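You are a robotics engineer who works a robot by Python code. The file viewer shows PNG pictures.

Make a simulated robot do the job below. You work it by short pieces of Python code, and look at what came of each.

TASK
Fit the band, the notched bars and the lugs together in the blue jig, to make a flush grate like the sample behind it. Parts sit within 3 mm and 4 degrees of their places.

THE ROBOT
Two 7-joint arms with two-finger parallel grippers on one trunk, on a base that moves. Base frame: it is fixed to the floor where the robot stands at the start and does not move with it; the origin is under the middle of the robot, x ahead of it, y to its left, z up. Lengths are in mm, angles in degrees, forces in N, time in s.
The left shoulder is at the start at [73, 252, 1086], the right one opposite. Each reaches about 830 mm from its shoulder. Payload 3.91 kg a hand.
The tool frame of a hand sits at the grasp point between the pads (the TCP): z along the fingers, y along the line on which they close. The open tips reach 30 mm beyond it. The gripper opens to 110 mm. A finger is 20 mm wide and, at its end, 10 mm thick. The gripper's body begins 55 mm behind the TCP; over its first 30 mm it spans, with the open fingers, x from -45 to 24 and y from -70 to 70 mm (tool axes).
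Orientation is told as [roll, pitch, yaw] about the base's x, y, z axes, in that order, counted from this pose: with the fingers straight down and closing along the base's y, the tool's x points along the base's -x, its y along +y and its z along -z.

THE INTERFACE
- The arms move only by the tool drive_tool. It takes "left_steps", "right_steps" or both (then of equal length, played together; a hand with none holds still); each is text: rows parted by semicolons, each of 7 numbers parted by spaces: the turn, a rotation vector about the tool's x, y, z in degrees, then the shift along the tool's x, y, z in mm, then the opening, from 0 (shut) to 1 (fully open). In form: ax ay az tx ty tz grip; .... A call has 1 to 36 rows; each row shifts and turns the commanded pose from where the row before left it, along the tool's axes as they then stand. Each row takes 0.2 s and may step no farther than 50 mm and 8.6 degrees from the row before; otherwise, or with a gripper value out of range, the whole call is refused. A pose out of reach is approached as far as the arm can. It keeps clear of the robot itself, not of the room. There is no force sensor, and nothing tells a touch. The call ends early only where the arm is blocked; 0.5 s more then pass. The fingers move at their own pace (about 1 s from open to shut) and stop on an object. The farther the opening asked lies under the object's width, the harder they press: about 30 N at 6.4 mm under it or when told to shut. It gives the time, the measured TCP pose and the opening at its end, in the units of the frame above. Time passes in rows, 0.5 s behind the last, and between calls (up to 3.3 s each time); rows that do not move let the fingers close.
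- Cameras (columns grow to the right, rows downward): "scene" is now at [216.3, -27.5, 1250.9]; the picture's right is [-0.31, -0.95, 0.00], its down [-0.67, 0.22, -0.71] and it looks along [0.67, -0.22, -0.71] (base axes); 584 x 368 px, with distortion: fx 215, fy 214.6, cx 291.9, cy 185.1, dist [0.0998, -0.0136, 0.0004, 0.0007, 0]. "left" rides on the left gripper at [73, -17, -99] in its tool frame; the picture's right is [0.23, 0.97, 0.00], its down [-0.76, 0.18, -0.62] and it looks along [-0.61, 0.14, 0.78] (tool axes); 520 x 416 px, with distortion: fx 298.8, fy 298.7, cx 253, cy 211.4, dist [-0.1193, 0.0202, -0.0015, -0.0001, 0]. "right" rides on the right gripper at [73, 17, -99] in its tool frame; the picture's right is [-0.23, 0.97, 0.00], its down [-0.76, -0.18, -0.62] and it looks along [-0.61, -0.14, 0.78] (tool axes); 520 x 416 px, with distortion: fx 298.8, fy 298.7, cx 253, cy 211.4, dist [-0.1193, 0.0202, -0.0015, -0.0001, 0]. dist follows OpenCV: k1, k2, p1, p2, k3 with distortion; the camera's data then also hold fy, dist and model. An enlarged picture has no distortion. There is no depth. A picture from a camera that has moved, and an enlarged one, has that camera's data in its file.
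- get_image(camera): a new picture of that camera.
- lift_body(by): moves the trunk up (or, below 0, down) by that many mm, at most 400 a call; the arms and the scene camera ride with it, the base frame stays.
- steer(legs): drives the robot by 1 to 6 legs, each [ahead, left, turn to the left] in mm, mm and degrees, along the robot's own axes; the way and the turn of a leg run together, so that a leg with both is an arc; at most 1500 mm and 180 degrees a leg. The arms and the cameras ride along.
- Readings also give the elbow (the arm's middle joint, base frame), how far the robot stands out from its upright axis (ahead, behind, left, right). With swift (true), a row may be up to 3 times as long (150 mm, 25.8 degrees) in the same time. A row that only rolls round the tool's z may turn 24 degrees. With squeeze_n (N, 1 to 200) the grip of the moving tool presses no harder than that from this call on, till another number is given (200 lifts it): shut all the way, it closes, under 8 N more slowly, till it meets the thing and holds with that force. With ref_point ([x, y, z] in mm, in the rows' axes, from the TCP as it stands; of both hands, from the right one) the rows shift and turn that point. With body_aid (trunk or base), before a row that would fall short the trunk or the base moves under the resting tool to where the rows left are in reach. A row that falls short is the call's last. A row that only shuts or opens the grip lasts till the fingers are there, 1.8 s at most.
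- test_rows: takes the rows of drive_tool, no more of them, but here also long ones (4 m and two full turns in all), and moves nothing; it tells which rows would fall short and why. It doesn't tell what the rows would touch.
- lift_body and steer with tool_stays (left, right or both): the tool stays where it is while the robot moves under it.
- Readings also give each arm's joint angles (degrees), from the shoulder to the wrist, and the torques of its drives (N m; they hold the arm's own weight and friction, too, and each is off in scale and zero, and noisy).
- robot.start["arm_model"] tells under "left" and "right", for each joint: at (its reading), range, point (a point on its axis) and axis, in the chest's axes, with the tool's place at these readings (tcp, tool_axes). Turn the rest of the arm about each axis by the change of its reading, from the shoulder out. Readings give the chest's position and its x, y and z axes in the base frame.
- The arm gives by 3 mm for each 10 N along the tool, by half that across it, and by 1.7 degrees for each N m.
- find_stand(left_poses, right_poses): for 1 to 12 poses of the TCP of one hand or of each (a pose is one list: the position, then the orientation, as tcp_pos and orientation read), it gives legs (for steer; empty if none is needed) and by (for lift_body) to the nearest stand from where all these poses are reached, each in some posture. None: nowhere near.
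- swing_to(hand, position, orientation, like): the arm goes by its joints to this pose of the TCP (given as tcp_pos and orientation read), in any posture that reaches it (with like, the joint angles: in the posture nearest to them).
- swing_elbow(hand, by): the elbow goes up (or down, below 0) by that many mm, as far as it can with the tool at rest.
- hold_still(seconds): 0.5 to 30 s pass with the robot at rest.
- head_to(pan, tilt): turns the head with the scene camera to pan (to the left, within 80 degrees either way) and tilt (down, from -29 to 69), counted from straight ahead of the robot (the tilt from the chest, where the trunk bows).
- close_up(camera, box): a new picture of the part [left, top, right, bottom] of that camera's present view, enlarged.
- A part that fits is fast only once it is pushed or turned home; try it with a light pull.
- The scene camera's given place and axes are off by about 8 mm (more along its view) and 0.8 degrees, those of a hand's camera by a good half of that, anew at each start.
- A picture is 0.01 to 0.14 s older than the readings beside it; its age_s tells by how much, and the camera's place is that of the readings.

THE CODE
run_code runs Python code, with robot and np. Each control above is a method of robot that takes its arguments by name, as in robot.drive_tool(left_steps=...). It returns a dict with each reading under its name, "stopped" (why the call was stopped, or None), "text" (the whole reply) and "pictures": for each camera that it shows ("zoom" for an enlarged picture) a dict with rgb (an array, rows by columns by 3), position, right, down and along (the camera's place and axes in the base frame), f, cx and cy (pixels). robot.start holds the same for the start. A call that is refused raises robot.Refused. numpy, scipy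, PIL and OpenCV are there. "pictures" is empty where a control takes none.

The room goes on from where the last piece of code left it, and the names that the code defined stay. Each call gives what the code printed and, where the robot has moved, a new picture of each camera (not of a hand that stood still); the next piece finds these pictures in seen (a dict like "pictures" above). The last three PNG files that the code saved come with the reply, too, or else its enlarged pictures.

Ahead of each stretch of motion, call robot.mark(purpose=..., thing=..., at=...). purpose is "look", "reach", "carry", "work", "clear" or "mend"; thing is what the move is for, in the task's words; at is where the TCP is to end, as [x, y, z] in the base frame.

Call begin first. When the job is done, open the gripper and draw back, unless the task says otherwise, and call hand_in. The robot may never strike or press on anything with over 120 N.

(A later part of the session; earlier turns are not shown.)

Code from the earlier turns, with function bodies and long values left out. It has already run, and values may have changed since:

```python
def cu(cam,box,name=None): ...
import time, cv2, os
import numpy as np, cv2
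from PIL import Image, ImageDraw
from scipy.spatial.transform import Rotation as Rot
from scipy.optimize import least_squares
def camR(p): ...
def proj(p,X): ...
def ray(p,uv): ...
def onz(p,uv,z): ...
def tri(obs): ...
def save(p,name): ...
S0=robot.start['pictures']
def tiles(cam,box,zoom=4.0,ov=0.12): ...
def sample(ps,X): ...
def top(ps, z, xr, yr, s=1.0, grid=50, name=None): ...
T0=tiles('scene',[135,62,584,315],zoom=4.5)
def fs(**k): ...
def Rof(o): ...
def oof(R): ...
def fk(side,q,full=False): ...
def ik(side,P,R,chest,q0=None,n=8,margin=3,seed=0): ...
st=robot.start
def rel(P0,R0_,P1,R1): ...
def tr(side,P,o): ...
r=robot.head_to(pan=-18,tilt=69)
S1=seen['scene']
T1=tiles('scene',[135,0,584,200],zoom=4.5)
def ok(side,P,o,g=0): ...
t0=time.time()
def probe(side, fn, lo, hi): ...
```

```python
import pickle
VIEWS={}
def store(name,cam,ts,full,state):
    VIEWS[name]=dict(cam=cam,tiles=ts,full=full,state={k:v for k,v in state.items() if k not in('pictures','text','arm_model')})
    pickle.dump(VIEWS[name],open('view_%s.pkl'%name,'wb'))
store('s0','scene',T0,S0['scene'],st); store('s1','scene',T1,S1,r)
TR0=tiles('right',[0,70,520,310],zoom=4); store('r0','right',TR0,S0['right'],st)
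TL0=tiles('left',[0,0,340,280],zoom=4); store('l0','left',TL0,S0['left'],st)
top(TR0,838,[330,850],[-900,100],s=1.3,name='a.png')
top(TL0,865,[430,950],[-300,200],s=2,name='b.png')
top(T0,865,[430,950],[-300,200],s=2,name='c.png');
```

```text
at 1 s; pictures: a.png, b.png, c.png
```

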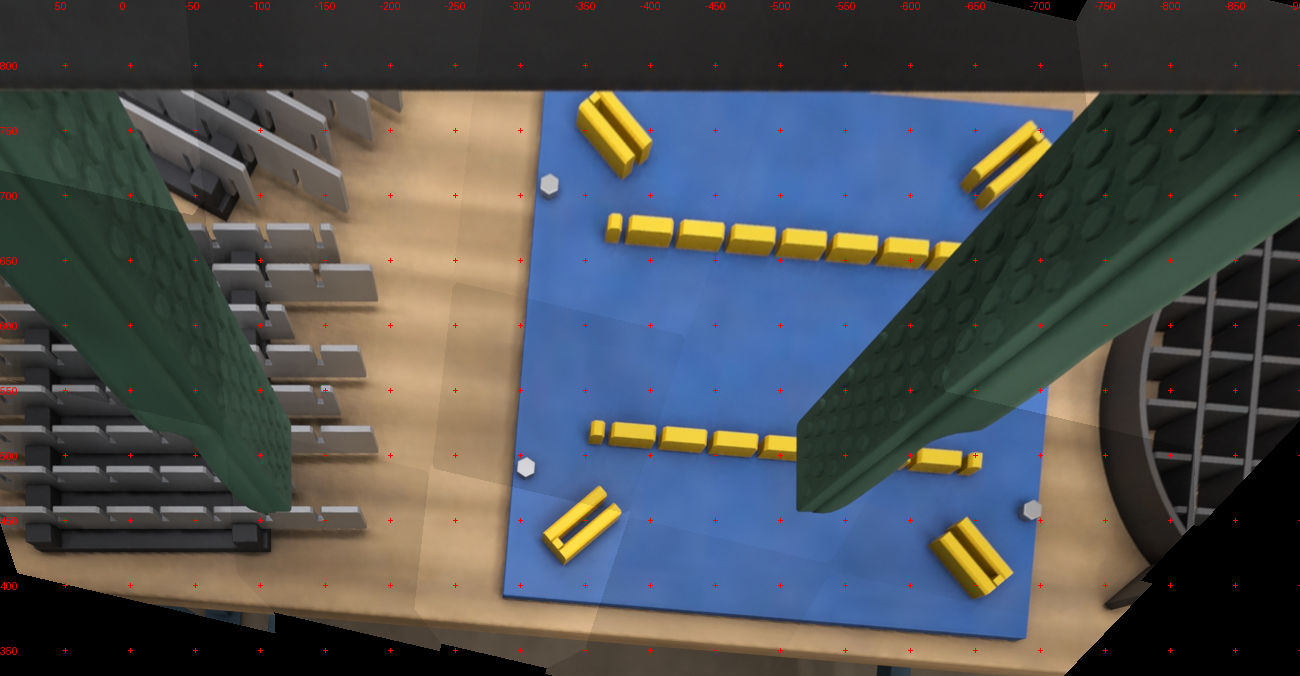

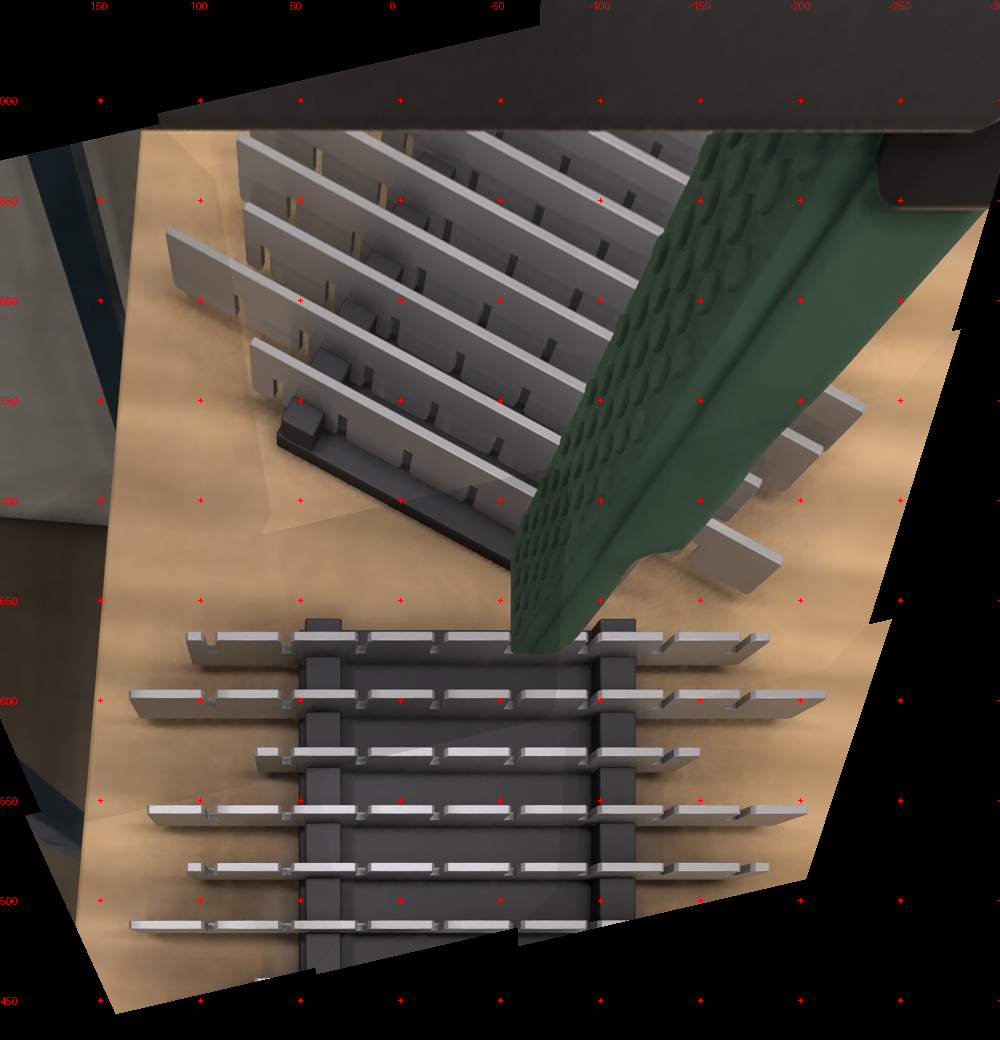

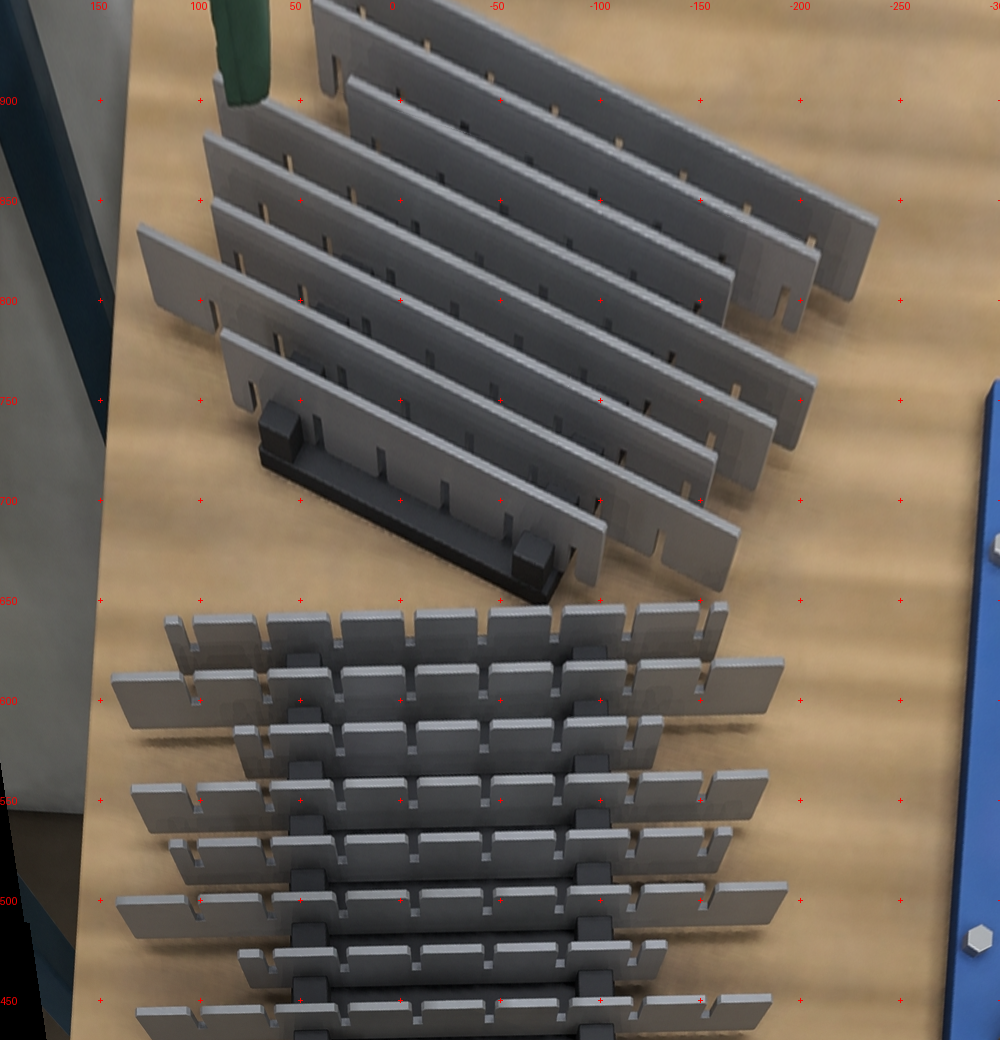

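```python
def Rz(a): return Rot.from_euler('z',a,degrees=True).as_matrix()
def emu(side,stand,poses,g=0.2,state=None):
    s=state or st
    P=np.array(s[side+'_tcp_pos']); R=Rof(s[side+'_orientation']); rows=[]
    for q in poses:
        P1=Rz(-stand[2])@(np.array(q[:3],float)-[stand[0],stand[1],0]); R1=Rz(-stand[2])@Rof(q[3:])
        rows.append(' '.join('%.2f'%x for x in rel(P,R,P1,R1))+' %g'%g); P,R=P1,R1
    return robot.test_rows(**{side+'_steps':';'.join(rows)})['text']
for stand in ([120,-400,-30],[160,-430,-15],[200,-480,-3.5],[150,-450,-25],[180,-450,-30]):
    print(stand)
    for yw in (90,-90):
        print(' low',yw,emu('left',stand,[[440,-35,950,0,0,yw],[440,-35,880,0,0,yw],[440,-35,950,0,0,yw],[582,-635,950,0,0,-3],[582,-635,880,0,0,-3],[582,-635,950,0,0,-3],[640,-35,950,0,0,yw],[640,-35,880,0,0,yw],[640,-35,950,0,0,yw],[598,-367,950,0,0,-3],[598,-367,880,0,0,-3]])[:170])
    for yw in (63,-117):
        print(' up',yw,emu('left',stand,[[731,-10,950,0,0,yw],[731,-10,880,0,0,yw],[731,-10,950,0,0,yw],[457,-492,950,0,0,yw+24],[457,-492,880,0,0,yw+24],[457,-492,950,0,0,yw+24],[910,-100,950,0,0,yw],[910,-100,880,0,0,yw],[910,-100,950,0,0,yw],[723,-508,950,0,0,yw+24],[723,-508,880,0,0,yw+24]])[:170])
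```

```text
[120, -400, -30]
 low 90 left hand would fall short: row 1, 2, 3, 4 (row 1: joint 4 at its end (1 is at the shoulder); short by 280.0 mm and 54.0 degrees; another posture of the arm reaches the l
 low -90 left hand would fall short: row 1, 2, 3, 4 (row 1: joint 4 at its end (1 is at the shoulder); short by 280.0 mm and 27.0 degrees; another posture of the arm reaches the l
 up 63 left hand would fall short: row 4, 5, 6, 7 (row 4: joint 1, 7 at its end (1 is at the shoulder); short by 204.0 mm and 9.0 degrees; another posture of the arm reaches the
 up -117 every row is in reach
[160, -430, -15]
 low 90 left hand would fall short: row 1, 2, 3, 4 (row 1: joint 4 at its end (1 is at the shoulder); short by 193.0 mm and 36.0 degrees; another posture of the arm reaches the l
 low -90 left hand would fall short: row 1, 2, 3, 4 (row 1: joint 4 at its end (1 is at the shoulder); short by 193.0 mm and 26.0 degrees; another posture of the arm reaches the l
 up 63 left hand would fall short: row 4, 5, 6, 7 (row 4: joint 1, 7 at its end (1 is at the shoulder); short by 174.0 mm and 8.0 degrees; another posture of the arm reaches the
 up -117 every row is in reach
[200, -480, -3.5]
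 low 90 left hand would fall short: row 1, 2, 3, 4, 5, 6, 7 (row 1: joint 4 at its end (1 is at the shoulder); short by 109.0 mm and 19.0 degrees; another posture of the arm reac
 low -90 left hand would fall short: row 1, 2, 3, 4, 5, 6, 7 (row 1: joint 4 at its end (1 is at the shoulder); short by 109.0 mm and 18.0 degrees; another posture of the arm reac
 up 63 left hand would fall short: row 4, 5, 6, 7 (row 4: joint 1, 7 at its end (1 is at the shoulder); short by 139.0 mm and 6.0 degrees; another posture of the arm reaches the
 up -117 every row is in reach
[150, -450, -25]
 low 90 left hand would fall short: row 1, 2, 3, 4 (row 1: joint 4 at its end (1 is at the shoulder); short by 291.0 mm and 52.0 degrees; another posture of the arm reaches the l
 low -90 left hand would fall short: row 1, 2, 3, 4 (row 1: joint 4 at its end (1 is at the shoulder); short by 291.0 mm and 29.0 degrees; another posture of the arm reaches the l
 up 63 left hand would fall short: row 4, 5, 6, 7 (row 4: joint 4 at its end (1 is at the shoulder); short by 220.0 mm and 10.0 degrees; another posture of the arm reaches the l
 up -117 left hand would fall short: row 4, 5, 6 (row 4: joint 4 at its end (1 is at the shoulder); short by 220.0 mm and 10.0 degrees; another posture of the arm reaches the last
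[180, -450, -30]
 low 90 left hand would fall short: row 1, 2, 3, 4, 7, 10, 11 (row 1: joint 4 at its end (1 is at the shoulder); short by 358.0 mm and 63.0 degrees; the last pose is in reach wit
 low -90 left hand would fall short: row 1, 2, 3, 4, 7, 10, 11 (row 1: joint 4 at its end (1 is at the shoulder); short by 358.0 mm and 31.0 degrees; the last pose is in reach wit
 up 63 left hand would fall short: row 4, 5, 6, 7 (row 4: joint 4 at its end (1 is at the shoulder); short by 319.0 mm and 14.0 degrees; another posture of the arm reaches the l
 up -117 left hand would fall short: row 4, 5, 6, 7 (row 4: joint 4 at its end (1 is at the shoulder); short by 319.0 mm and 14.0 degrees; another posture of the arm reaches the l
at 1 s; pictures: scene
```

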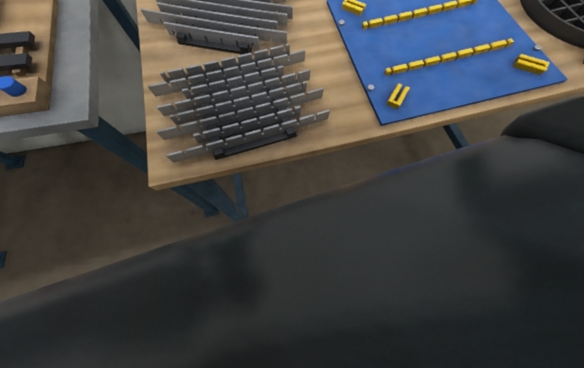

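```python
for stand in ([40,-480,-3.5],[80,-490,-3.5],[100,-500,0],[120,-500,5]):
    print(stand)
    for yw in (90,-90):
        print(' low',yw,emu('left',stand,[[440,-35,950,0,0,yw],[440,-35,880,0,0,yw],[440,-35,950,0,0,yw],[582,-635,950,0,0,-3],[582,-635,880,0,0,-3],[582,-635,950,0,0,-3],[640,-35,950,0,0,yw],[640,-35,880,0,0,yw],[640,-35,950,0,0,yw],[598,-367,950,0,0,-3],[598,-367,880,0,0,-3]])[:170])
for pit in (0,-15,-25):
  for stand in ([270,-640,-3.5],[240,-640,-3.5]):
    print(pit,stand,emu('left',stand,[[1010,-495,980,0,pit,-3.5],[1010,-495,870,0,pit,-3.5],[1010,-495,960,0,pit,-3.5]])[:150])
    print(emu('right',stand,[[990,-845,980,0,pit,-3.5],[990,-845,870,0,pit,-3.5],[990,-845,960,0,pit,-3.5]])[:250])
  stand=[80,-490,-3.5]
  print(emu('left',stand,[[600,-325,960,0,pit,-3.5],[600,-325,870,0,pit,-3.5]])[:250])
```

```text
[40, -480, -3.5]
 low 90 left hand would fall short: row 4, 6 (row 4: the arm would meet the robot's body; short by 7.0 mm and 1.0 degrees; another posture of the arm reaches the last pose; with 
 low -90 left hand would fall short: row 4, 6 (row 4: the arm would meet the robot's body; short by 6.0 mm and 1.0 degrees; another posture of the arm reaches the last pose; with 
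[80, -490, -3.5]
 low 90 every row is in reach
 low -90 every row is in reach
[100, -500, 0]
 low 90 every row is in reach
 low -90 every row is in reach
[120, -500, 5]
 low 90 left hand would fall short: row 4, 5, 6 (row 4: the arm would meet the robot's body; short by 23.0 mm and 3.0 degrees; another posture of the arm reaches the last pose; w
 low -90 left hand would fall short: row 4, 5, 6 (row 4: the arm would meet the robot's body; short by 23.0 mm and 3.0 degrees; another posture of the arm reaches the last pose; w
0 [270, -640, -3.5] left hand would fall short: row 1, 2, 3 (row 1: the arm is stretched; short by 37.0 mm and 0.0 degrees; no clear posture reaches the last pose from he
right hand would fall short: row 1, 2, 3 (row 1: joint 2 at its end (1 is at the shoulder); short by 173.0 mm and 0.0 degrees; no clear posture reaches the last pose from here; it does with the base 100.0 mm ahead and 0.0 to the left; it does with th
0 [240, -640, -3.5] left hand would fall short: row 1, 2, 3 (row 1: the arm is stretched; short by 80.0 mm and 0.0 degrees; no clear posture reaches the last pose from he
right hand would fall short: row 1, 2, 3 (row 1: joint 2 at its end (1 is at the shoulder); short by 206.0 mm and 0.0 degrees; no clear posture reaches the last pose from here; it does with the base 200.0 mm ahead and 0.0 to the left; with body_aid t
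every row is in reach
-15 [270, -640, -3.5] every row is in reach
right hand would fall short: row 1, 2, 3 (row 1: joint 2 at its end (1 is at the shoulder); short by 137.0 mm and 5.0 degrees; another posture of the arm reaches the last pose; with body_aid the robot looks for a place from which the rows are in reac
-15 [240, -640, -3.5] left hand would fall short: row 1 (row 1: the arm is stretched; short by 5.0 mm and 0.0 degrees; another posture of the arm reaches the last pose; wit
right hand would fall short: row 1, 2, 3 (row 1: joint 2 at its end (1 is at the shoulder); short by 171.0 mm and 5.0 degrees; no clear posture reaches the last pose from here; it does with the base 100.0 mm ahead and 0.0 to the left; it does with th
every row is in reach
-25 [270, -640, -3.5] every row is in reach
right hand would fall short: row 1, 2, 3 (row 1: joint 2 at its end (1 is at the shoulder); short by 112.0 mm and 6.0 degrees; another posture of the arm reaches the last pose; with body_aid the robot looks for a place from which the rows are in reac
-25 [240, -640, -3.5] every row is in reach
right hand would fall short: row 1, 2, 3 (row 1: joint 2 at its end (1 is at the shoulder); short by 145.0 mm and 7.0 degrees; another posture of the arm reaches the last pose; with body_aid the robot looks for a place from which the rows are in reac
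every row is in reach
at 1 s; pictures: scene
```

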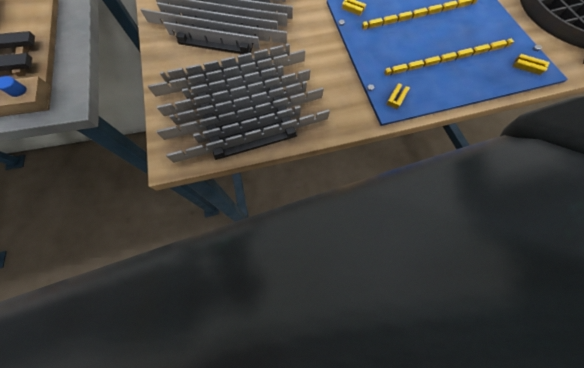

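```python
robot.mark(purpose='reach',thing='band',at=[1000,-670,880])
r=robot.head_to(pan=0,tilt=48)
r=robot.steer(legs=[[60,-480,0]]); print(r['text']); print(r['pictures'].keys())
cur=r
```

```text
time: 7.3
left_tcp_pos: [590.6, -405.3, 1113.4]
left_orientation: [0.0, 0.0, 0.1]
left_opening: 109.9
left_joint angles: [136.7, 15.8, -75.1, 77.0, 101.6, -111.8, 65.6]
left_joint torques: [19.63, -0.21, 7.86, -1.28, 0.03, 0.3, -0.03]
left_elbow: [446.2, -161.0, 1184.0]
right_tcp_pos: [387.3, -758.1, 1161.6]
right_orientation: [0.0, 0.0, 0.1]
right_opening: 110.0
right_joint angles: [30.1, 131.2, 36.0, 121.0, 142.0, -91.8, 46.0]
right_joint torques: [6.24, 8.4, 4.86, -5.0, -0.01, -0.01, 0.03]
right_elbow: [161.4, -965.9, 1317.0]
trunk travel left (down, up): [-350.0, 164.0]
robot x, y, heading: [57.2, -475.8, -0.0]
stands out: [579.0, 306.0, 389.0, 570.0]
chest position: [117.8, -476.3, 1097.3]
chest axes: [[0.8596, 0.0006, -0.511], [-0.0008, 1.0, -0.0003], [0.511, 0.0007, 0.8596]]
head pan, tilt: [0.0, 47.9]
dict_keys([])
at 7 s; pictures: scene, right, left
```

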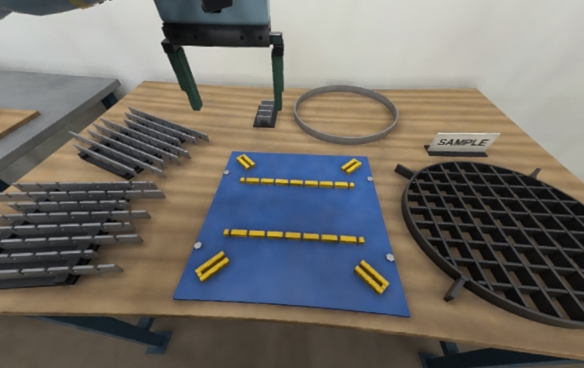

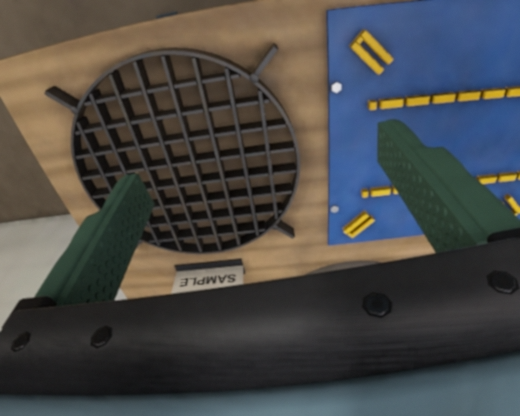

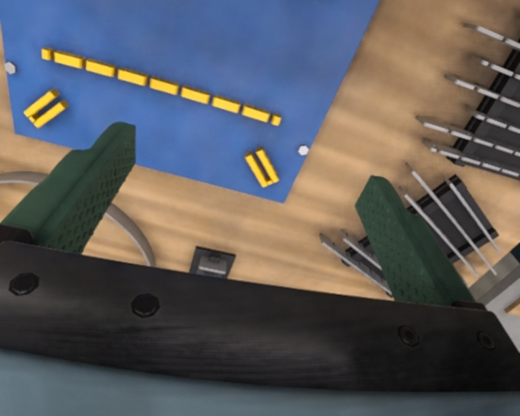

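```python
for c in seen: print(c,{k:v for k,v in seen[c].items() if k!='rgb'})
store('s2','scene',tiles('scene',[0,75,584,330],zoom=5),seen['scene'],cur)
store('l2','left',tiles('left',[0,0,520,290],zoom=4),seen['left'],cur)
store('r2','right',tiles('right',[30,0,520,270],zoom=4),seen['right'],cur)
top(VIEWS['s2']['tiles'],838,[350,820],[-740,-270],s=2.2,name='a.png')
top(VIEWS['r2']['tiles'],865,[300,820],[-1220,-700],s=2,name='b.png')
top(VIEWS['l2']['tiles'],838,[550,1020],[-740,-270],s=2.2,name='c.png');
```

```text
scene {'position': array([ 278.1, -474.9, 1246.4]), 'right': array([ 5.e-04, -1.e+00,  3.e-04]), 'down': array([-7.423e-01, -6.000e-04, -6.700e-01]), 'along': array([ 6.700e-01,  1.000e-04, -7.423e-01]), 'f': 215.0, 'cx': 291.9, 'cy': 185.1, 'fy': 214.6, 'dist': array([ 0.0998, -0.0136,  0.0004,  0.0007,  0.    ]), 'model': 'radial', 'age_s': 0.099}
right {'position': array([ 313.3, -740. , 1259.2]), 'right': array([2.261e-01, 9.741e-01, 1.000e-04]), 'down': array([ 0.7622, -0.177 ,  0.6227]), 'along': array([ 0.6066, -0.1407, -0.7824]), 'f': 298.8, 'cx': 253.0, 'cy': 211.4, 'fy': 298.7, 'dist': array([-1.193e-01,  2.020e-02, -1.500e-03, -1.000e-04,  0.000e+00]), 'model': 'radial', 'age_s': 0.086}
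left {'position': array([ 517.1, -422.2, 1211.2]), 'right': array([-0.229 ,  0.9734,  0.001 ]), 'down': array([0.7611, 0.1784, 0.6237]), 'along': array([ 0.6069,  0.1436, -0.7817]), 'f': 298.8, 'cx': 253.0, 'cy': 211.4, 'fy': 298.7, 'dist': array([-1.193e-01,  2.020e-02, -1.500e-03, -1.000e-04,  0.000e+00]), 'model': 'radial', 'age_s': 0.083}
at 7 s; pictures: a.png, b.png, c.png
```

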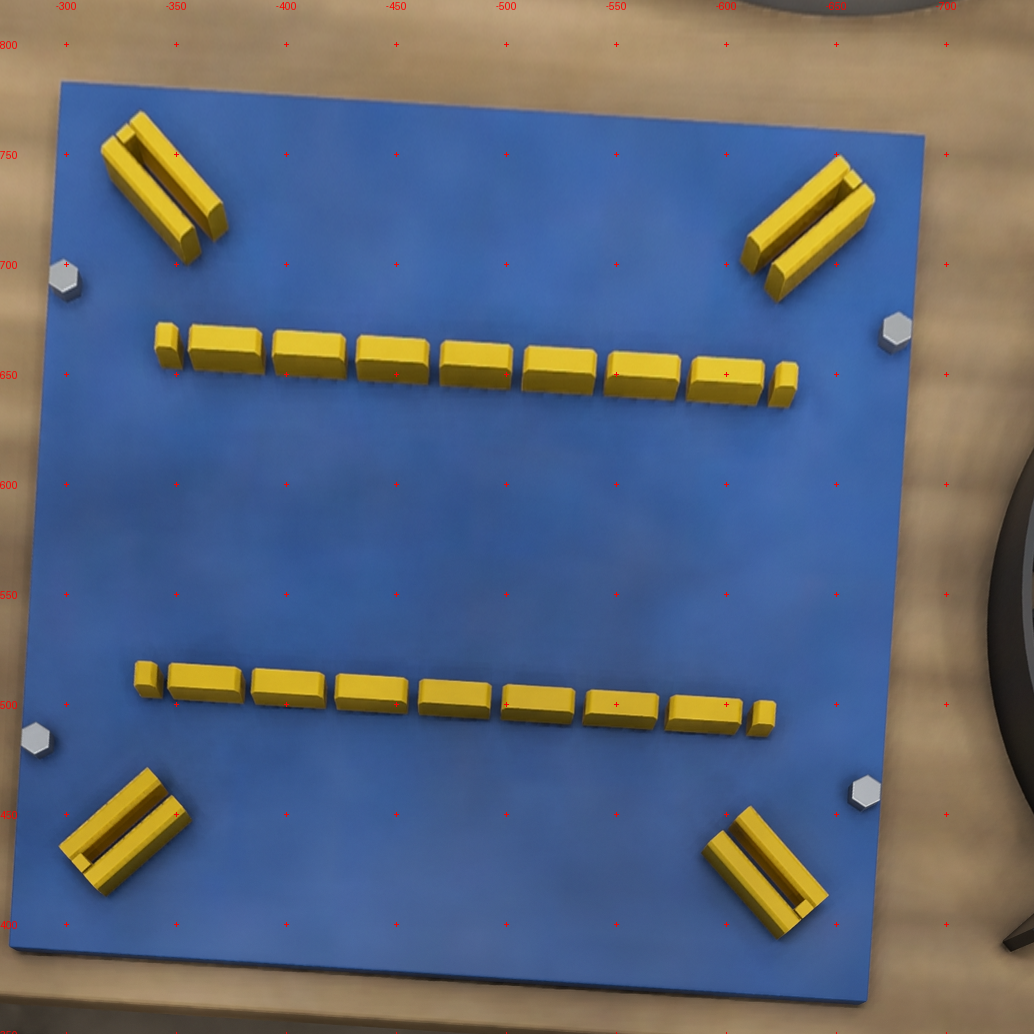

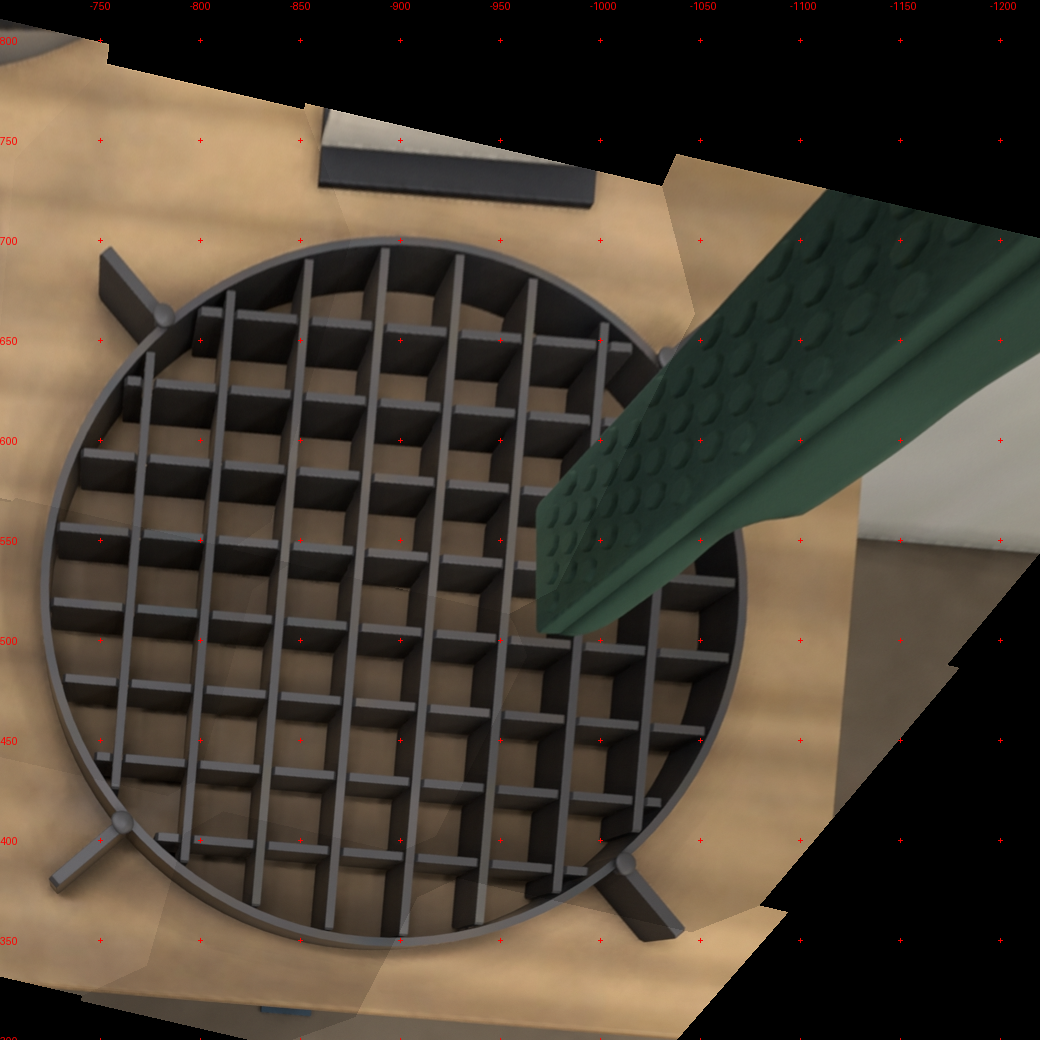

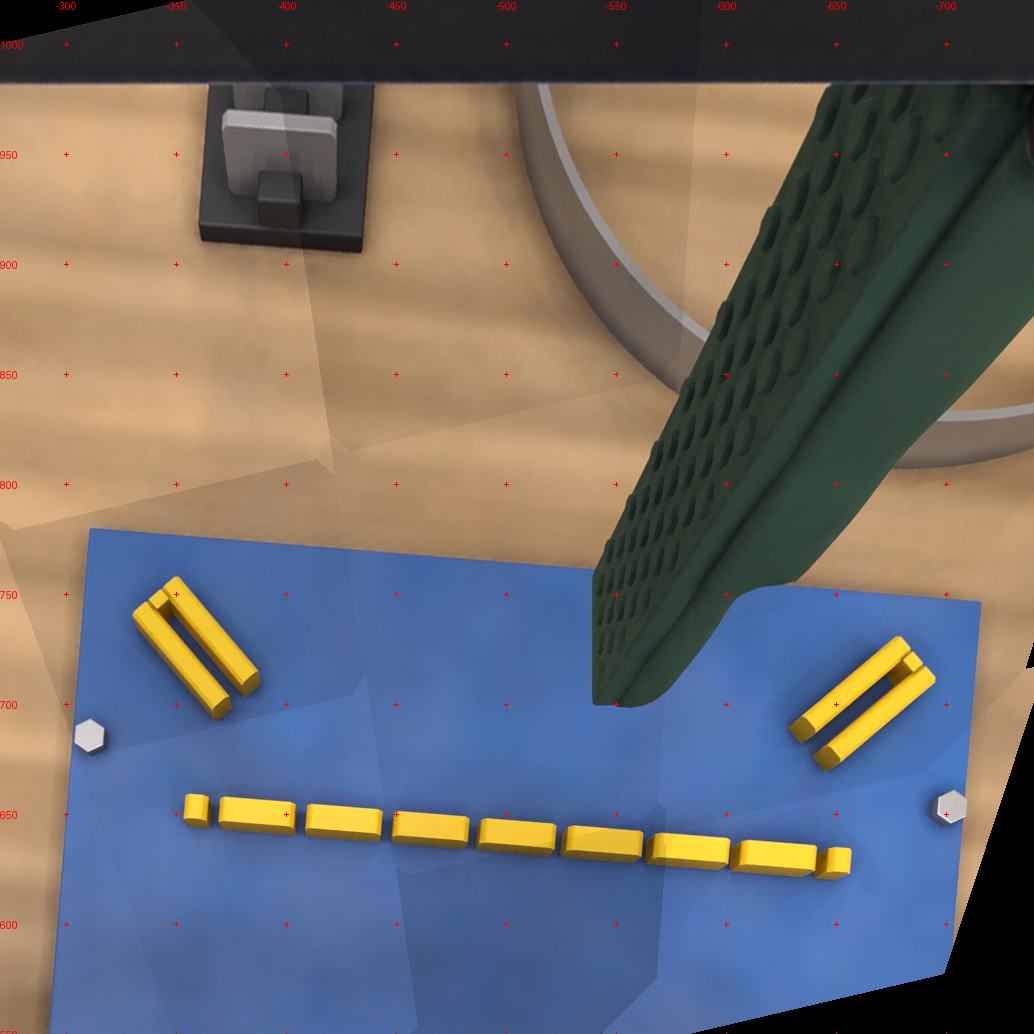

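```python
p=cu('left',[225,95,312,200]); Image.fromarray(p['rgb']).resize((1040,832),Image.BICUBIC).save('a.png')
p=cu('left',[15,35,102,135]); Image.fromarray(p['rgb']).resize((1040,832),Image.BICUBIC).save('b.png')
p=cu('scene',[185,222,282,283]); Image.fromarray(p['rgb']).resize((1168,744),Image.BICUBIC).save('c.png')
```

```text
at 7 s; pictures: a.png, b.png, c.png
```

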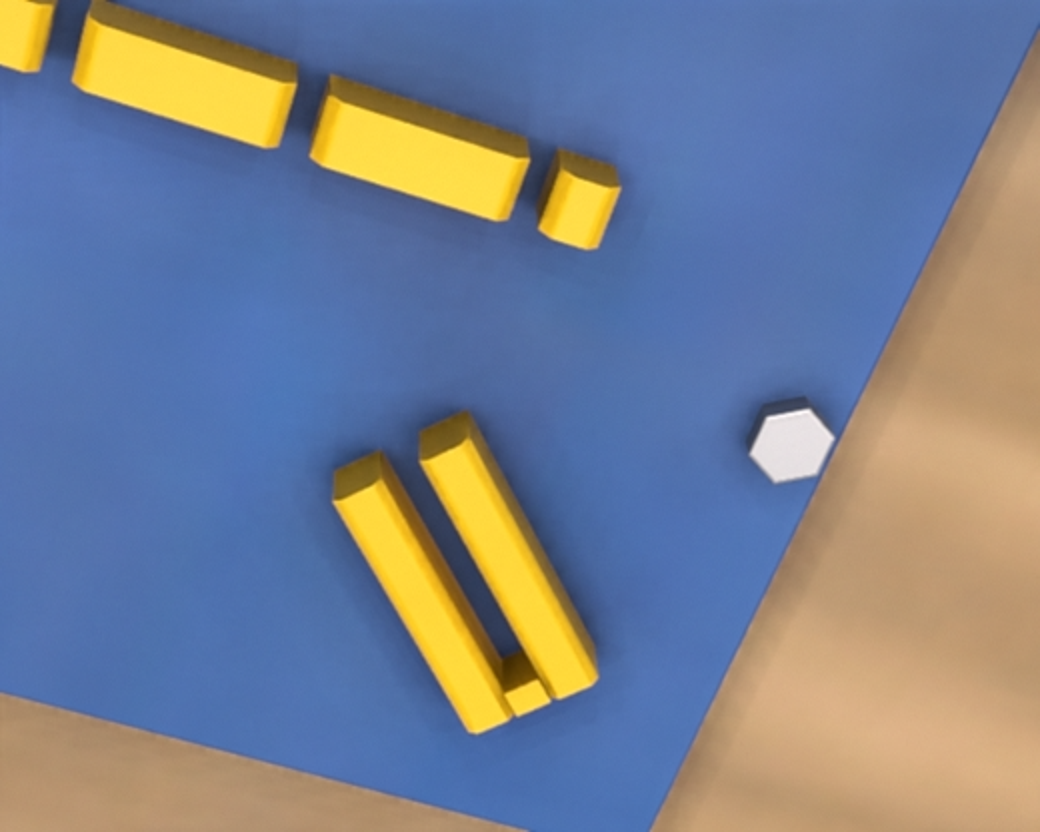

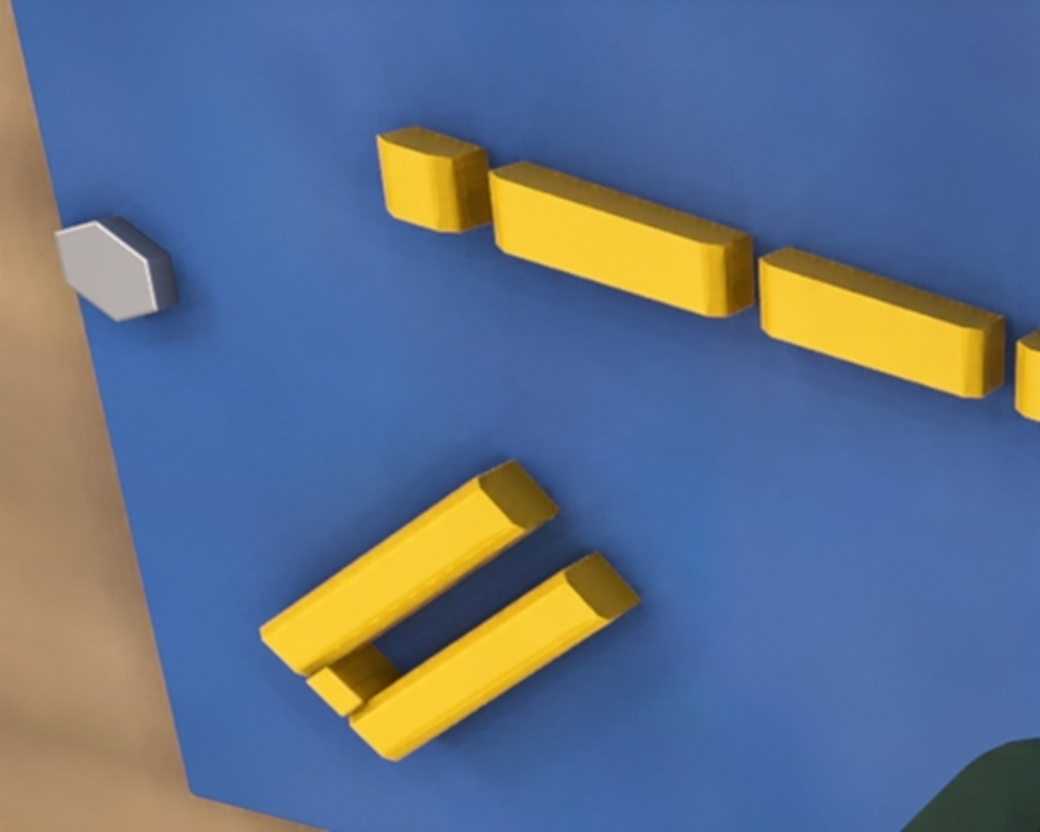

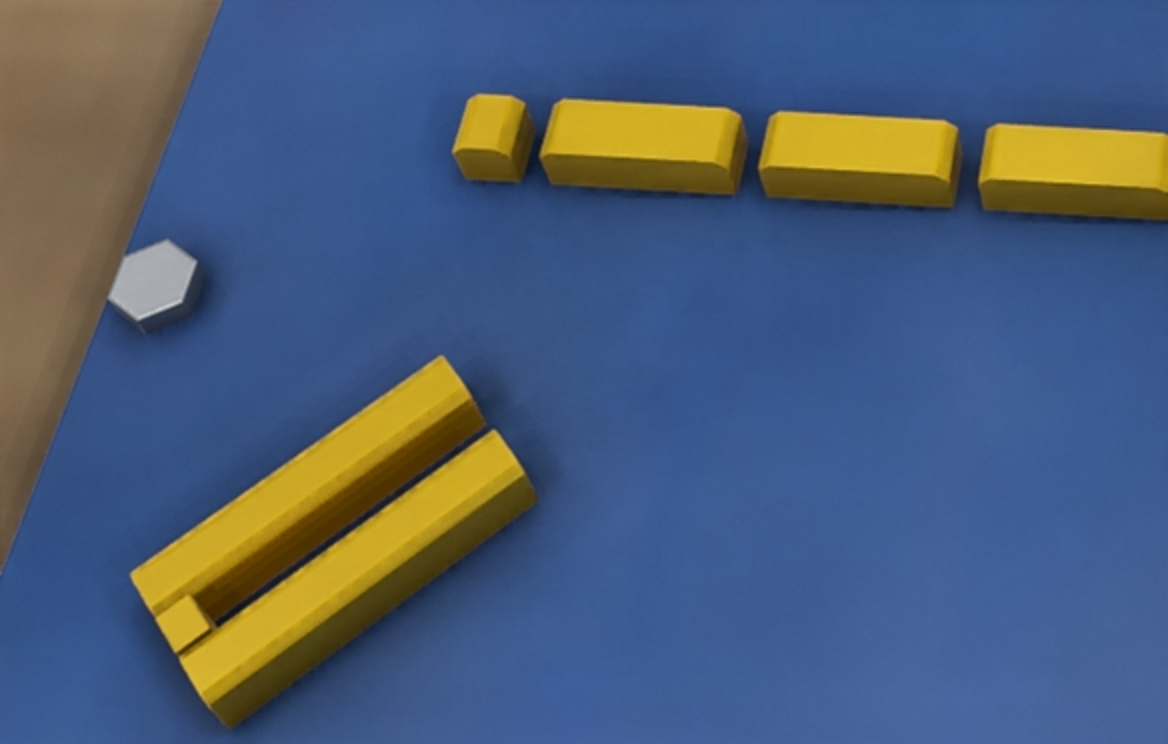

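```python
lib4=r'''
from scipy.spatial import ConvexHull
from scipy.ndimage import map_coordinates, gaussian_filter1d
def mosaic(ts,full=None,f=None):
    f=f or float(np.median([t['f'] for t in ts]))
    bx=np.array([[-t['cx']/t['f'],-t['cy']/t['f'],(t['rgb'].shape[1]-1-t['cx'])/t['f'],(t['rgb'].shape[0]-1-t['cy'])/t['f']] for t in ts])
    x0,y0,x1,y1=bx[:,0].min(),bx[:,1].min(),bx[:,2].max(),bx[:,3].max()
    W,H=int((x1-x0)*f),int((y1-y0)*f); cx,cy=-x0*f,-y0*f
    out=np.zeros((H,W,3),np.uint8); best=np.full((H,W),-1.0,np.float32)
    for t,b in zip(ts,bx):
        u0,v0,u1,v1=max(0,int(b[0]*f+cx)),max(0,int(b[1]*f+cy)),min(W,int(b[2]*f+cx)+1),min(H,int(b[3]*f+cy)+1)
        U,V=np.meshgrid(np.arange(u0,u1),np.arange(v0,v1))
        mu=((U-cx)/f*t['f']+t['cx']).astype(np.float32); mv=((V-cy)/f*t['f']+t['cy']).astype(np.float32)
        h,w=t['rgb'].shape[:2]; m=np.minimum(np.minimum(mu,w-1-mu),np.minimum(mv,h-1-mv))
        im=cv2.remap(t['rgb'],mu,mv,cv2.INTER_CUBIC); ok=(m>=0)&(m>best[v0:v1,u0:u1])
        out[v0:v1,u0:u1][ok]=im[ok]; best[v0:v1,u0:u1][ok]=m[ok]
    t=ts[0]
    return dict(rgb=out,f=f,cx=cx,cy=cy,position=np.array(t['position']),right=t['right'],down=t['down'],along=t['along'])
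def withpose(p,R,C):
    q=dict(p); q['right'],q['down'],q['along']=R; q['position']=np.array(C); return q
def adj(p,d):
    # d: rotvec (deg) and shift (mm) in camera axes
    R=camR(p); return withpose(p,Rot.from_rotvec(np.radians(d[:3])).as_matrix().T@R,p['position']+R.T@np.asarray(d[3:6]))
def prism(poly,a,b):
    # poly in (v,w); extruded along u from a to b -> (u,v,w)
    poly=np.asarray(poly,float); n=len(poly)
    return np.r_[np.c_[np.full(n,a),poly],np.c_[np.full(n,b),poly]]
def box(u0,u1,v0,v1,w0,w1): return prism([(v0,w0),(v1,w0),(v1,w1),(v0,w1)],u0,u1)
def cham(v0,v1,h,c,w0=0): return [(v0,w0),(v1,w0),(v1,h-c),(v1-c,h),(v0+c,h),(v0,h-c)]
_top={}
def topo(n):
    if n not in _top:
        F=[list(range(n)),list(range(n,2*n))]+[[i,(i+1)%n,n+(i+1)%n,n+i] for i in range(n)]
        E=[]
        for i in range(n):
            j=(i+1)%n; E+=[(i,j,0,2+i),(n+i,n+j,1,2+i),(i,n+i,2+i,2+(i-1)%n)]
        _top[n]=(F,E)
    return _top[n]
def planes(V):
    F,E=topo(len(V)//2); c=V.mean(0); N=[];D=[]
    for f in F:
        n=np.cross(V[f[1]]-V[f[0]],V[f[2]]-V[f[1]]); n/=np.linalg.norm(n)+1e-12
        if n@(V[f[0]]-c)<0: n=-n
        N.append(n); D.append(n@V[f[0]])
    return np.array(N),np.array(D)
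def hit(C,X,N,D,tmax=1.0):
    # do rays C->X (scaled to tmax) hit the convex part
    d=X-C; den=d@N.T; num=D-N@C
    with np.errstate(divide='ignore',invalid='ignore'): t=num/den
    t0=np.where(den<0,t,-np.inf).max(1); t1=np.where(den>0,t,np.inf).min(1)
    return (t0<t1)&(t0<tmax)&(t1>0)
def samples(parts,p,step=2.5,occl=(),end=1.2,inner=False):
    # parts: list of (V,tag). returns a,b,t,tag,sign(outward normal 2D)
    C=p['position']; off=0; S=[]; PL=[planes(V) for V,_ in parts]
    for k,(V,tag) in enumerate(parts):
        N,D=PL[k]; fr=(N@C>D); F,E=topo(len(V)//2)
        if tag[0]!='_':
          for a,b,f0,f1 in E:
            if fr[f0]!=fr[f1] or (inner and fr[f0]):
                L=np.linalg.norm(V[a]-V[b]); stp=step*(4 if L>100 and tag=='plate' else 1)
                if L>2*end+0.5:
                    n=max(1,int((L-2*end)/stp))
                    for s in (np.arange(n)+.5)/n: S.append((off+a,off+b,(end+s*(L-2*end))/L,k,fr[f0]!=fr[f1]))
        off+=len(V)
    S=np.array(S,float); a,b,t,k,sil=S[:,0].astype(int),S[:,1].astype(int),S[:,2],S[:,3].astype(int),S[:,4]>0
    VV=np.concatenate([V for V,_ in parts]); X=VV[a]*(1-t[:,None])+VV[b]*t[:,None]
    ok=((X-C)@p['along'])>20
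    uv=proj(p,X); H,W=p['rgb'].shape[:2]; ok&=(uv[:,0]>3)&(uv[:,1]>3)&(uv[:,0]<W-4)&(uv[:,1]<H-4)
    a,b,t,k,X,uv,sil=a[ok],b[ok],t[ok],k[ok],X[ok],uv[ok],sil[ok]
    e=VV[b]-VV[a]; e/=np.linalg.norm(e,axis=1,keepdims=True)
    d=proj(p,X+e*0.5)-uv; d/=np.linalg.norm(d,axis=1,keepdims=True)+1e-9; n=np.c_[-d[:,1],d[:,0]]
    cen=np.array([V.mean(0) for V,_ in parts])[k]; ci=X+(cen-X)*0.02
    n*=np.where(((uv-proj(p,ci))*n).sum(1)<0,-1,1)[:,None]
    dist=np.linalg.norm(X-C,axis=1); ok=np.ones(len(X),bool)
    ppm=p['f']/((X-C)@p['along'])
    tags=np.array([parts[i][1] for i in k]) if len(k) else np.array([])
    for j,(N,D) in enumerate(PL):
        m=(k!=j)
        ok&=~(m&hit(C,X+(C-X)/dist[:,None]*0.3,N,D))
        if parts[j][1]=='y':
            Xo=C+ray(p,uv+n*ppm[:,None]*1.0)*dist[:,None]
            ok&=~(m&(tags=='y')&hit(C,Xo,N,D,5))
    for V in occl:
        ok&=~hit(C,X,*planes(V))
    return dict(a=a[ok],b=b[ok],t=t[ok],k=k[ok],tag=tags[ok],uv=uv[ok],n=n[ok],ppm=ppm[ok],sil=sil[ok])
def profile(p,uv,n,s):
    Q=(uv[:,None,:]+n[:,None,:]*s[...,None]).astype(np.float32)
    return cv2.remap(p['rgb'],Q[...,0],Q[...,1],cv2.INTER_LINEAR).astype(np.float32)
def isblue(c): return (c[...,2]>c[...,0]*1.35+3)&(c[...,2]>c[...,1]*1.1)
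def isyel(c): return (c[...,2]<0.42*c[...,0])&(c[...,0]>35)
def iswood(c): return (c[...,0]>c[...,2]*1.2)&(c[...,0]>c[...,1]*1.08)&(c[...,2]>0.42*c[...,0])
def isgrey(c): return (c.max(-1)-c.min(-1)<0.2*c.max(-1)+2)&(c.max(-1)>35)
def isgreen(c): return (c[...,1]>c[...,0]*1.15)&(c[...,1]>c[...,2]*1.03)
def measure(p,S,rng):
    # rng in mm ; returns offsets along n (px) and ok
    n=len(S['uv'])
    if n==0: return np.zeros(0),np.zeros(0,bool)
    px=np.maximum(S['ppm']*rng,2.0); pad=4.0; K=int(min(161,2*np.ceil((px.max()+pad)*2)+1))
    s=np.linspace(-1,1,K)[None,:]*(px[:,None]+pad); ds=s[:,1]-s[:,0]
    tg=np.c_[-S['n'][:,1],S['n'][:,0]]
    pr=sum(profile(p,S['uv']+tg*o,S['n'],s) for o in (-1.5,0,1.5))/3
    pr=gaussian_filter1d(pr,1.2,axis=1)
    g=np.gradient(pr,axis=1)/ds[:,None,None]; w=max(2,int(round(2.5/np.median(ds))))
    I=np.roll(pr,w,1); O=np.roll(pr,-w,1); tag=S['tag'][:,None]
    G=np.linalg.norm(g,axis=2)/1.73
    gy=(g[...,2]-g[...,0])
    sc=np.where(tag=='y',gy*(isyel(I)&isblue(O)),np.where(tag=='plate',-gy*(isblue(I)&iswood(O)),G*(~isgreen(I)&~isgreen(O))))
    raw=np.where(tag=='y',gy,np.where(tag=='plate',-gy,G))
    sil=S['sil'][:,None]
    sc=np.where((tag=='steel')&sil,sc*isgrey(I),sc); sc=np.where((tag=='steel')&~sil,sc*(isgrey(I)&isgrey(O)),sc)
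    pk=(raw>=np.roll(raw,1,1))&(raw>=np.roll(raw,-1,1))
    sc=sc*pk*(np.abs(s)<=px[:,None])*(pr.max(2)>0)*(I.max(2)>0)*(O.max(2)>0)
    i=(sc*np.exp(-0.5*(s/px[:,None])**2*2)).argmax(1); r=np.arange(n); i=np.clip(i,1,K-2)
    y0,y1,y2=raw[r,i-1],raw[r,i],raw[r,i+1]
    off=s[r,i]+ds*np.clip(0.5*(y0-y2)/(y0-2*y1+y2-1e-9),-1,1)
    return off,sc[r,i]>np.where(np.isin(S['tag'],['y','plate']),8,2.5)
def edges(parts,p,rng,**k):
    S=samples(parts,p,**k); off,ok=measure(p,S,rng)
    S['m']=S['uv']+S['n']*off[:,None]; S['off']=off/S['ppm'] if len(off) else off
    return {k:v[ok] for k,v in S.items()}
def eres(VV,p,S):
    X=VV[S['a']]*(1-S['t'][:,None])+VV[S['b']]*S['t'][:,None]
    return ((proj(p,X)-S['m'])*S['n']).sum(1)/S['ppm']
def cat(parts): return np.concatenate([V for V,_ in parts])
def draw(p,parts,name=None,S=None,crop=None,sc=1.0,col=(255,0,0),img=None):
    im=cv2.resize(p['rgb'],None,fx=sc,fy=sc,interpolation=cv2.INTER_CUBIC) if img is None else img
    T=samples(parts,p,step=1.5,end=0.1,inner=True)
    for u,v in (T['uv']+.5)*sc-.5: cv2.circle(im,(int(round(u)),int(round(v))),0,col,1)
    if S is not None:
        for u,v in (S['m']+.5)*sc-.5: cv2.circle(im,(int(round(u)),int(round(v))),1,(0,255,0),-1)
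    if crop is not None:
        c=(np.array(crop)*sc).astype(int); im=im[max(0,c[1]):c[3],max(0,c[0]):c[2]]
    if name: Image.fromarray(im).save(name)
    return im
def Rz(a): a=np.radians(a); return np.array([[np.cos(a),-np.sin(a),0],[np.sin(a),np.cos(a),0],[0,0,1.]])
def jigparts(g):
    P=[]; A=g['A']; P.append((box(-A,A,-A,A,-g['tp'],0),'plate'))
    for sx in (-1,1):
        u0,u1=sx*g['cx']-g['cd']/2,sx*g['cx']+g['cd']/2
        for i in range(-1,8):
            v0=(i-3.5)*g['P']+g['ws']/2; v1=(i-2.5)*g['P']-g['ws']/2
            if i==-1: v0=v1-g['we']
            if i==7: v1=v0+g['we']
            P.append((prism(cham(v0,v1,g['hc'],g['c']),u0,u1),'y'))
    for a in (45,135,225,315):
        R=Rz(a); h=g['wl']/2
        P.append((prism(cham(h,h+g['ww'],g['hp'],g['c']),g['r0'],g['r1'])@R.T,'y'))
        P.append((prism(cham(-h-g['ww'],-h,g['hp'],g['c']),g['r0'],g['r1'])@R.T,'y'))
        P.append((box(g['r2'],g['r1'],-h,h,0,g['hp'])@R.T,'y'))
    R=Rz(g['yaw']); o=np.array([g['x'],g['y'],g['z']])
    return [(V@R.T+o,t) for V,t in P]
'''
open('lib4.py','w').write(lib4); exec(lib4)
for k,v in VIEWS.items(): v['m']=mosaic(v['tiles']); print(k,v['m']['rgb'].shape,v['m']['f'])
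# hand-picked plate corners in the top views at z=838
def topray(name,px,xr1,yr1,s,z=838):
    X=np.array([xr1-px[1]/s,yr1-px[0]/s,z]); return proj(VIEWS[name]['m'],X)
# corners: 0 near-left,1 near-right,2 far-right,3 far-left
obs={'s0':[(0,(510,777)),(1,(903,801)),(2,(933,405)),(3,(537,382))],
     's1':[(0,(606,599)),(1,(1073,629))],
     'r0':[(0,(504,595)),(1,(1026,638)),(2,(1073,112))],
     's2':[(0,(9,946)),(1,(867,1000)),(2,(924,135)),(3,(62,82))],
     'l2':[(3,(90,528)),(2,(981,602))]}
geo={'s0':(1180,220,1.0),'s1':(900,220,1.2),'r0':(850,100,1.3),'s2':(820,-270,2.2),'l2':(1020,-270,2.2)}
OB=[(n,i,topray(n,px,*geo[n])) for n in obs for i,px in obs[n]]
CI={'scene':0,'left':1,'right':2}
def f(x):
    A=x[4]; cs=np.array([[-A,A,0],[-A,-A,0],[A,-A,0],[A,A,0]])@Rz(x[3]).T+x[:3]; r=[]
    for n,i,uv in OB:
        v=VIEWS[n]; c=CI[v['cam']]; p=adj(v['m'],x[5+6*c:11+6*c])
        r+=list((proj(p,cs[i])-uv)/p['f']*np.linalg.norm(cs[i]-p['position'])/1.5)
    return np.r_[r,x[5:]/np.array([.5,.5,.5,5,5,7]+[.3,.3,.3,3,3,4]*2)]
s=least_squares(f,np.r_[580,-490,845,-3.5,195,np.zeros(18)]); print(s.x.round(2),s.fun.round(1))
x0=s.x
```

```text
s0 (1145, 1940, 3) 992.55
s1 (882, 1947, 3) 996.3
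r0 (1044, 2182, 3) 1108.5
l0 (1150, 1383, 3) 1058.7
s2 (1273, 2752, 3) 1103.4
l2 (1185, 2106, 3) 1038.6
r2 (1126, 2014, 3) 1058.7
[ 5.5916e+02 -4.9067e+02  8.5945e+02 -4.7400e+00  1.8934e+02 -3.2000e-01
  6.8000e-01  8.8000e-01  4.6800e+00 -4.4000e+00 -8.2400e+00  3.0000e-02
  8.0000e-02  2.0000e-02  2.0000e-01 -7.8000e-01  3.1800e+00  1.9000e-01
  1.0000e-01  3.0000e-02 -1.3000e-01  3.5000e-01  3.9600e+00] [-0.1 -0.3  0.7 -0.3 -0.3  0.2 -0.3  0.2  0.2 -0.2  0.1  0.6 -0.   0.3
 -0.1  0.3  0.1 -0.6 -0.1 -0.3 -0.  -0.2  0.1 -0.1 -0.3 -0.2 -0.3 -0.1
  0.2  0.  -0.6  1.4  1.8  0.9 -0.9 -1.2  0.1  0.3  0.1  0.1 -0.3  0.8
  0.6  0.3  0.1 -0.   0.1  1. ]
at 7 s; pictures: none, as the robot has not moved
```

```python
lib5=r'''
CI={'scene':0,'left':1,'right':2}
MS={'scene':[.5,.5,.5,5,5,7],'left':[.3,.3,.3,3,3,4],'right':[.3,.3,.3,3,3,4]}
def vcam(n):
    v=VIEWS[n]; return adj(v['m'],MOUNT[v['cam']]+v.get('d',np.zeros(6)))
def ba(names,model,g,free,rng,iters=1,mount=True,noise=(.07,.07,.07,.8,.8,.8),prior=None,verbose=True,**kw):
    noise=np.array(noise)
    for it in range(iters):
        parts=model(g); SS={n:edges(parts,vcam(n),rng,**kw) for n in names}
        use=[n for n in names if len(SS[n]['a'])>8]; cams=sorted({VIEWS[n]['cam'] for n in use}) if mount else []
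        nf=len(free); x0=np.r_[[g[k] for k in free],np.concatenate([MOUNT[c] for c in cams]) if cams else [],np.concatenate([VIEWS[n].get('d',np.zeros(6)) for n in use])]
        def un(x):
            gg=dict(g); gg.update(zip(free,x[:nf])); M=dict(MOUNT)
            for i,c in enumerate(cams): M[c]=x[nf+6*i:nf+6*i+6]
            o=nf+6*len(cams); return gg,M,{n:x[o+6*i:o+6*i+6] for i,n in enumerate(use)}
        cache={}
        def f(x,w=None):
            gg,M,D=un(x); key=x[:nf].tobytes()
            if key not in cache: cache[key]=cat(model(gg))
            VV=cache[key]; r=[]
            for n in use:
                v=VIEWS[n]; d=M[v['cam']]+D[n]; k2=(key,n,d.tobytes())
                if k2 not in cache: cache[k2]=eres(VV,adj(v['m'],d),SS[n])
                r.append(cache[k2])
            r=np.concatenate(r)
            if w is None: return r
            pr=[M[c]/MS[c] for c in cams]+[D[n]/noise for n in use]
            if prior: pr.append([(gg[k]-m)/s for k,(m,s) in prior.items()])
            return np.r_[r*w,np.concatenate(pr),(x[:nf]-x0[:nf])/30]
        x=x0.copy()
        for k in range(3):
            r=f(x); sg=max(0.12,1.5*np.median(np.abs(r))); w=1/np.sqrt(1+(r/(2*sg))**2)/sg/3
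            s=least_squares(f,x,args=(w,),method='lm',max_nfev=6*len(x),diff_step=None); x=s.x; cache.clear()
        gg,M,D=un(x); g.update(gg); MOUNT.update(M)
        for n in use: VIEWS[n]['d']=D[n]
    sd=np.sqrt(np.diag(np.linalg.inv(s.jac.T@s.jac)))
    if verbose:
        print(' '.join('%s=%.2f(%.2f)'%(k,g[k],e) for k,e in zip(free,sd)))
        for i,c in enumerate(cams): print(c,MOUNT[c].round(2),sd[nf+6*i:nf+6*i+6].round(2))
        VV=cat(model(g))
        for n in use: print(n,len(SS[n]['a']),'med %.2f'%np.median(np.abs(eres(VV,vcam(n),SS[n]))),VIEWS[n]['d'].round(2))
    return SS
'''
open('lib5.py','w').write(lib5); exec(lib5)
np.set_printoptions(suppress=True,linewidth=160)
MOUNT={'scene':x0[5:11].copy(),'left':x0[11:17].copy(),'right':x0[17:23].copy()}
J=dict(x=x0[0],y=x0[1],z=x0[2],yaw=x0[3],A=x0[4],tp=8,cx=72,cd=10,P=36,ws=5,we=9,hc=10,c=2,wl=6.5,ww=8,hp=12,r0=171,r1=221,r2=215)
p=vcam('s2'); draw(p,jigparts(J),'a.png',crop=[800,350,2100,1273])
```

```text
at 7 s; pictures: a.png
```

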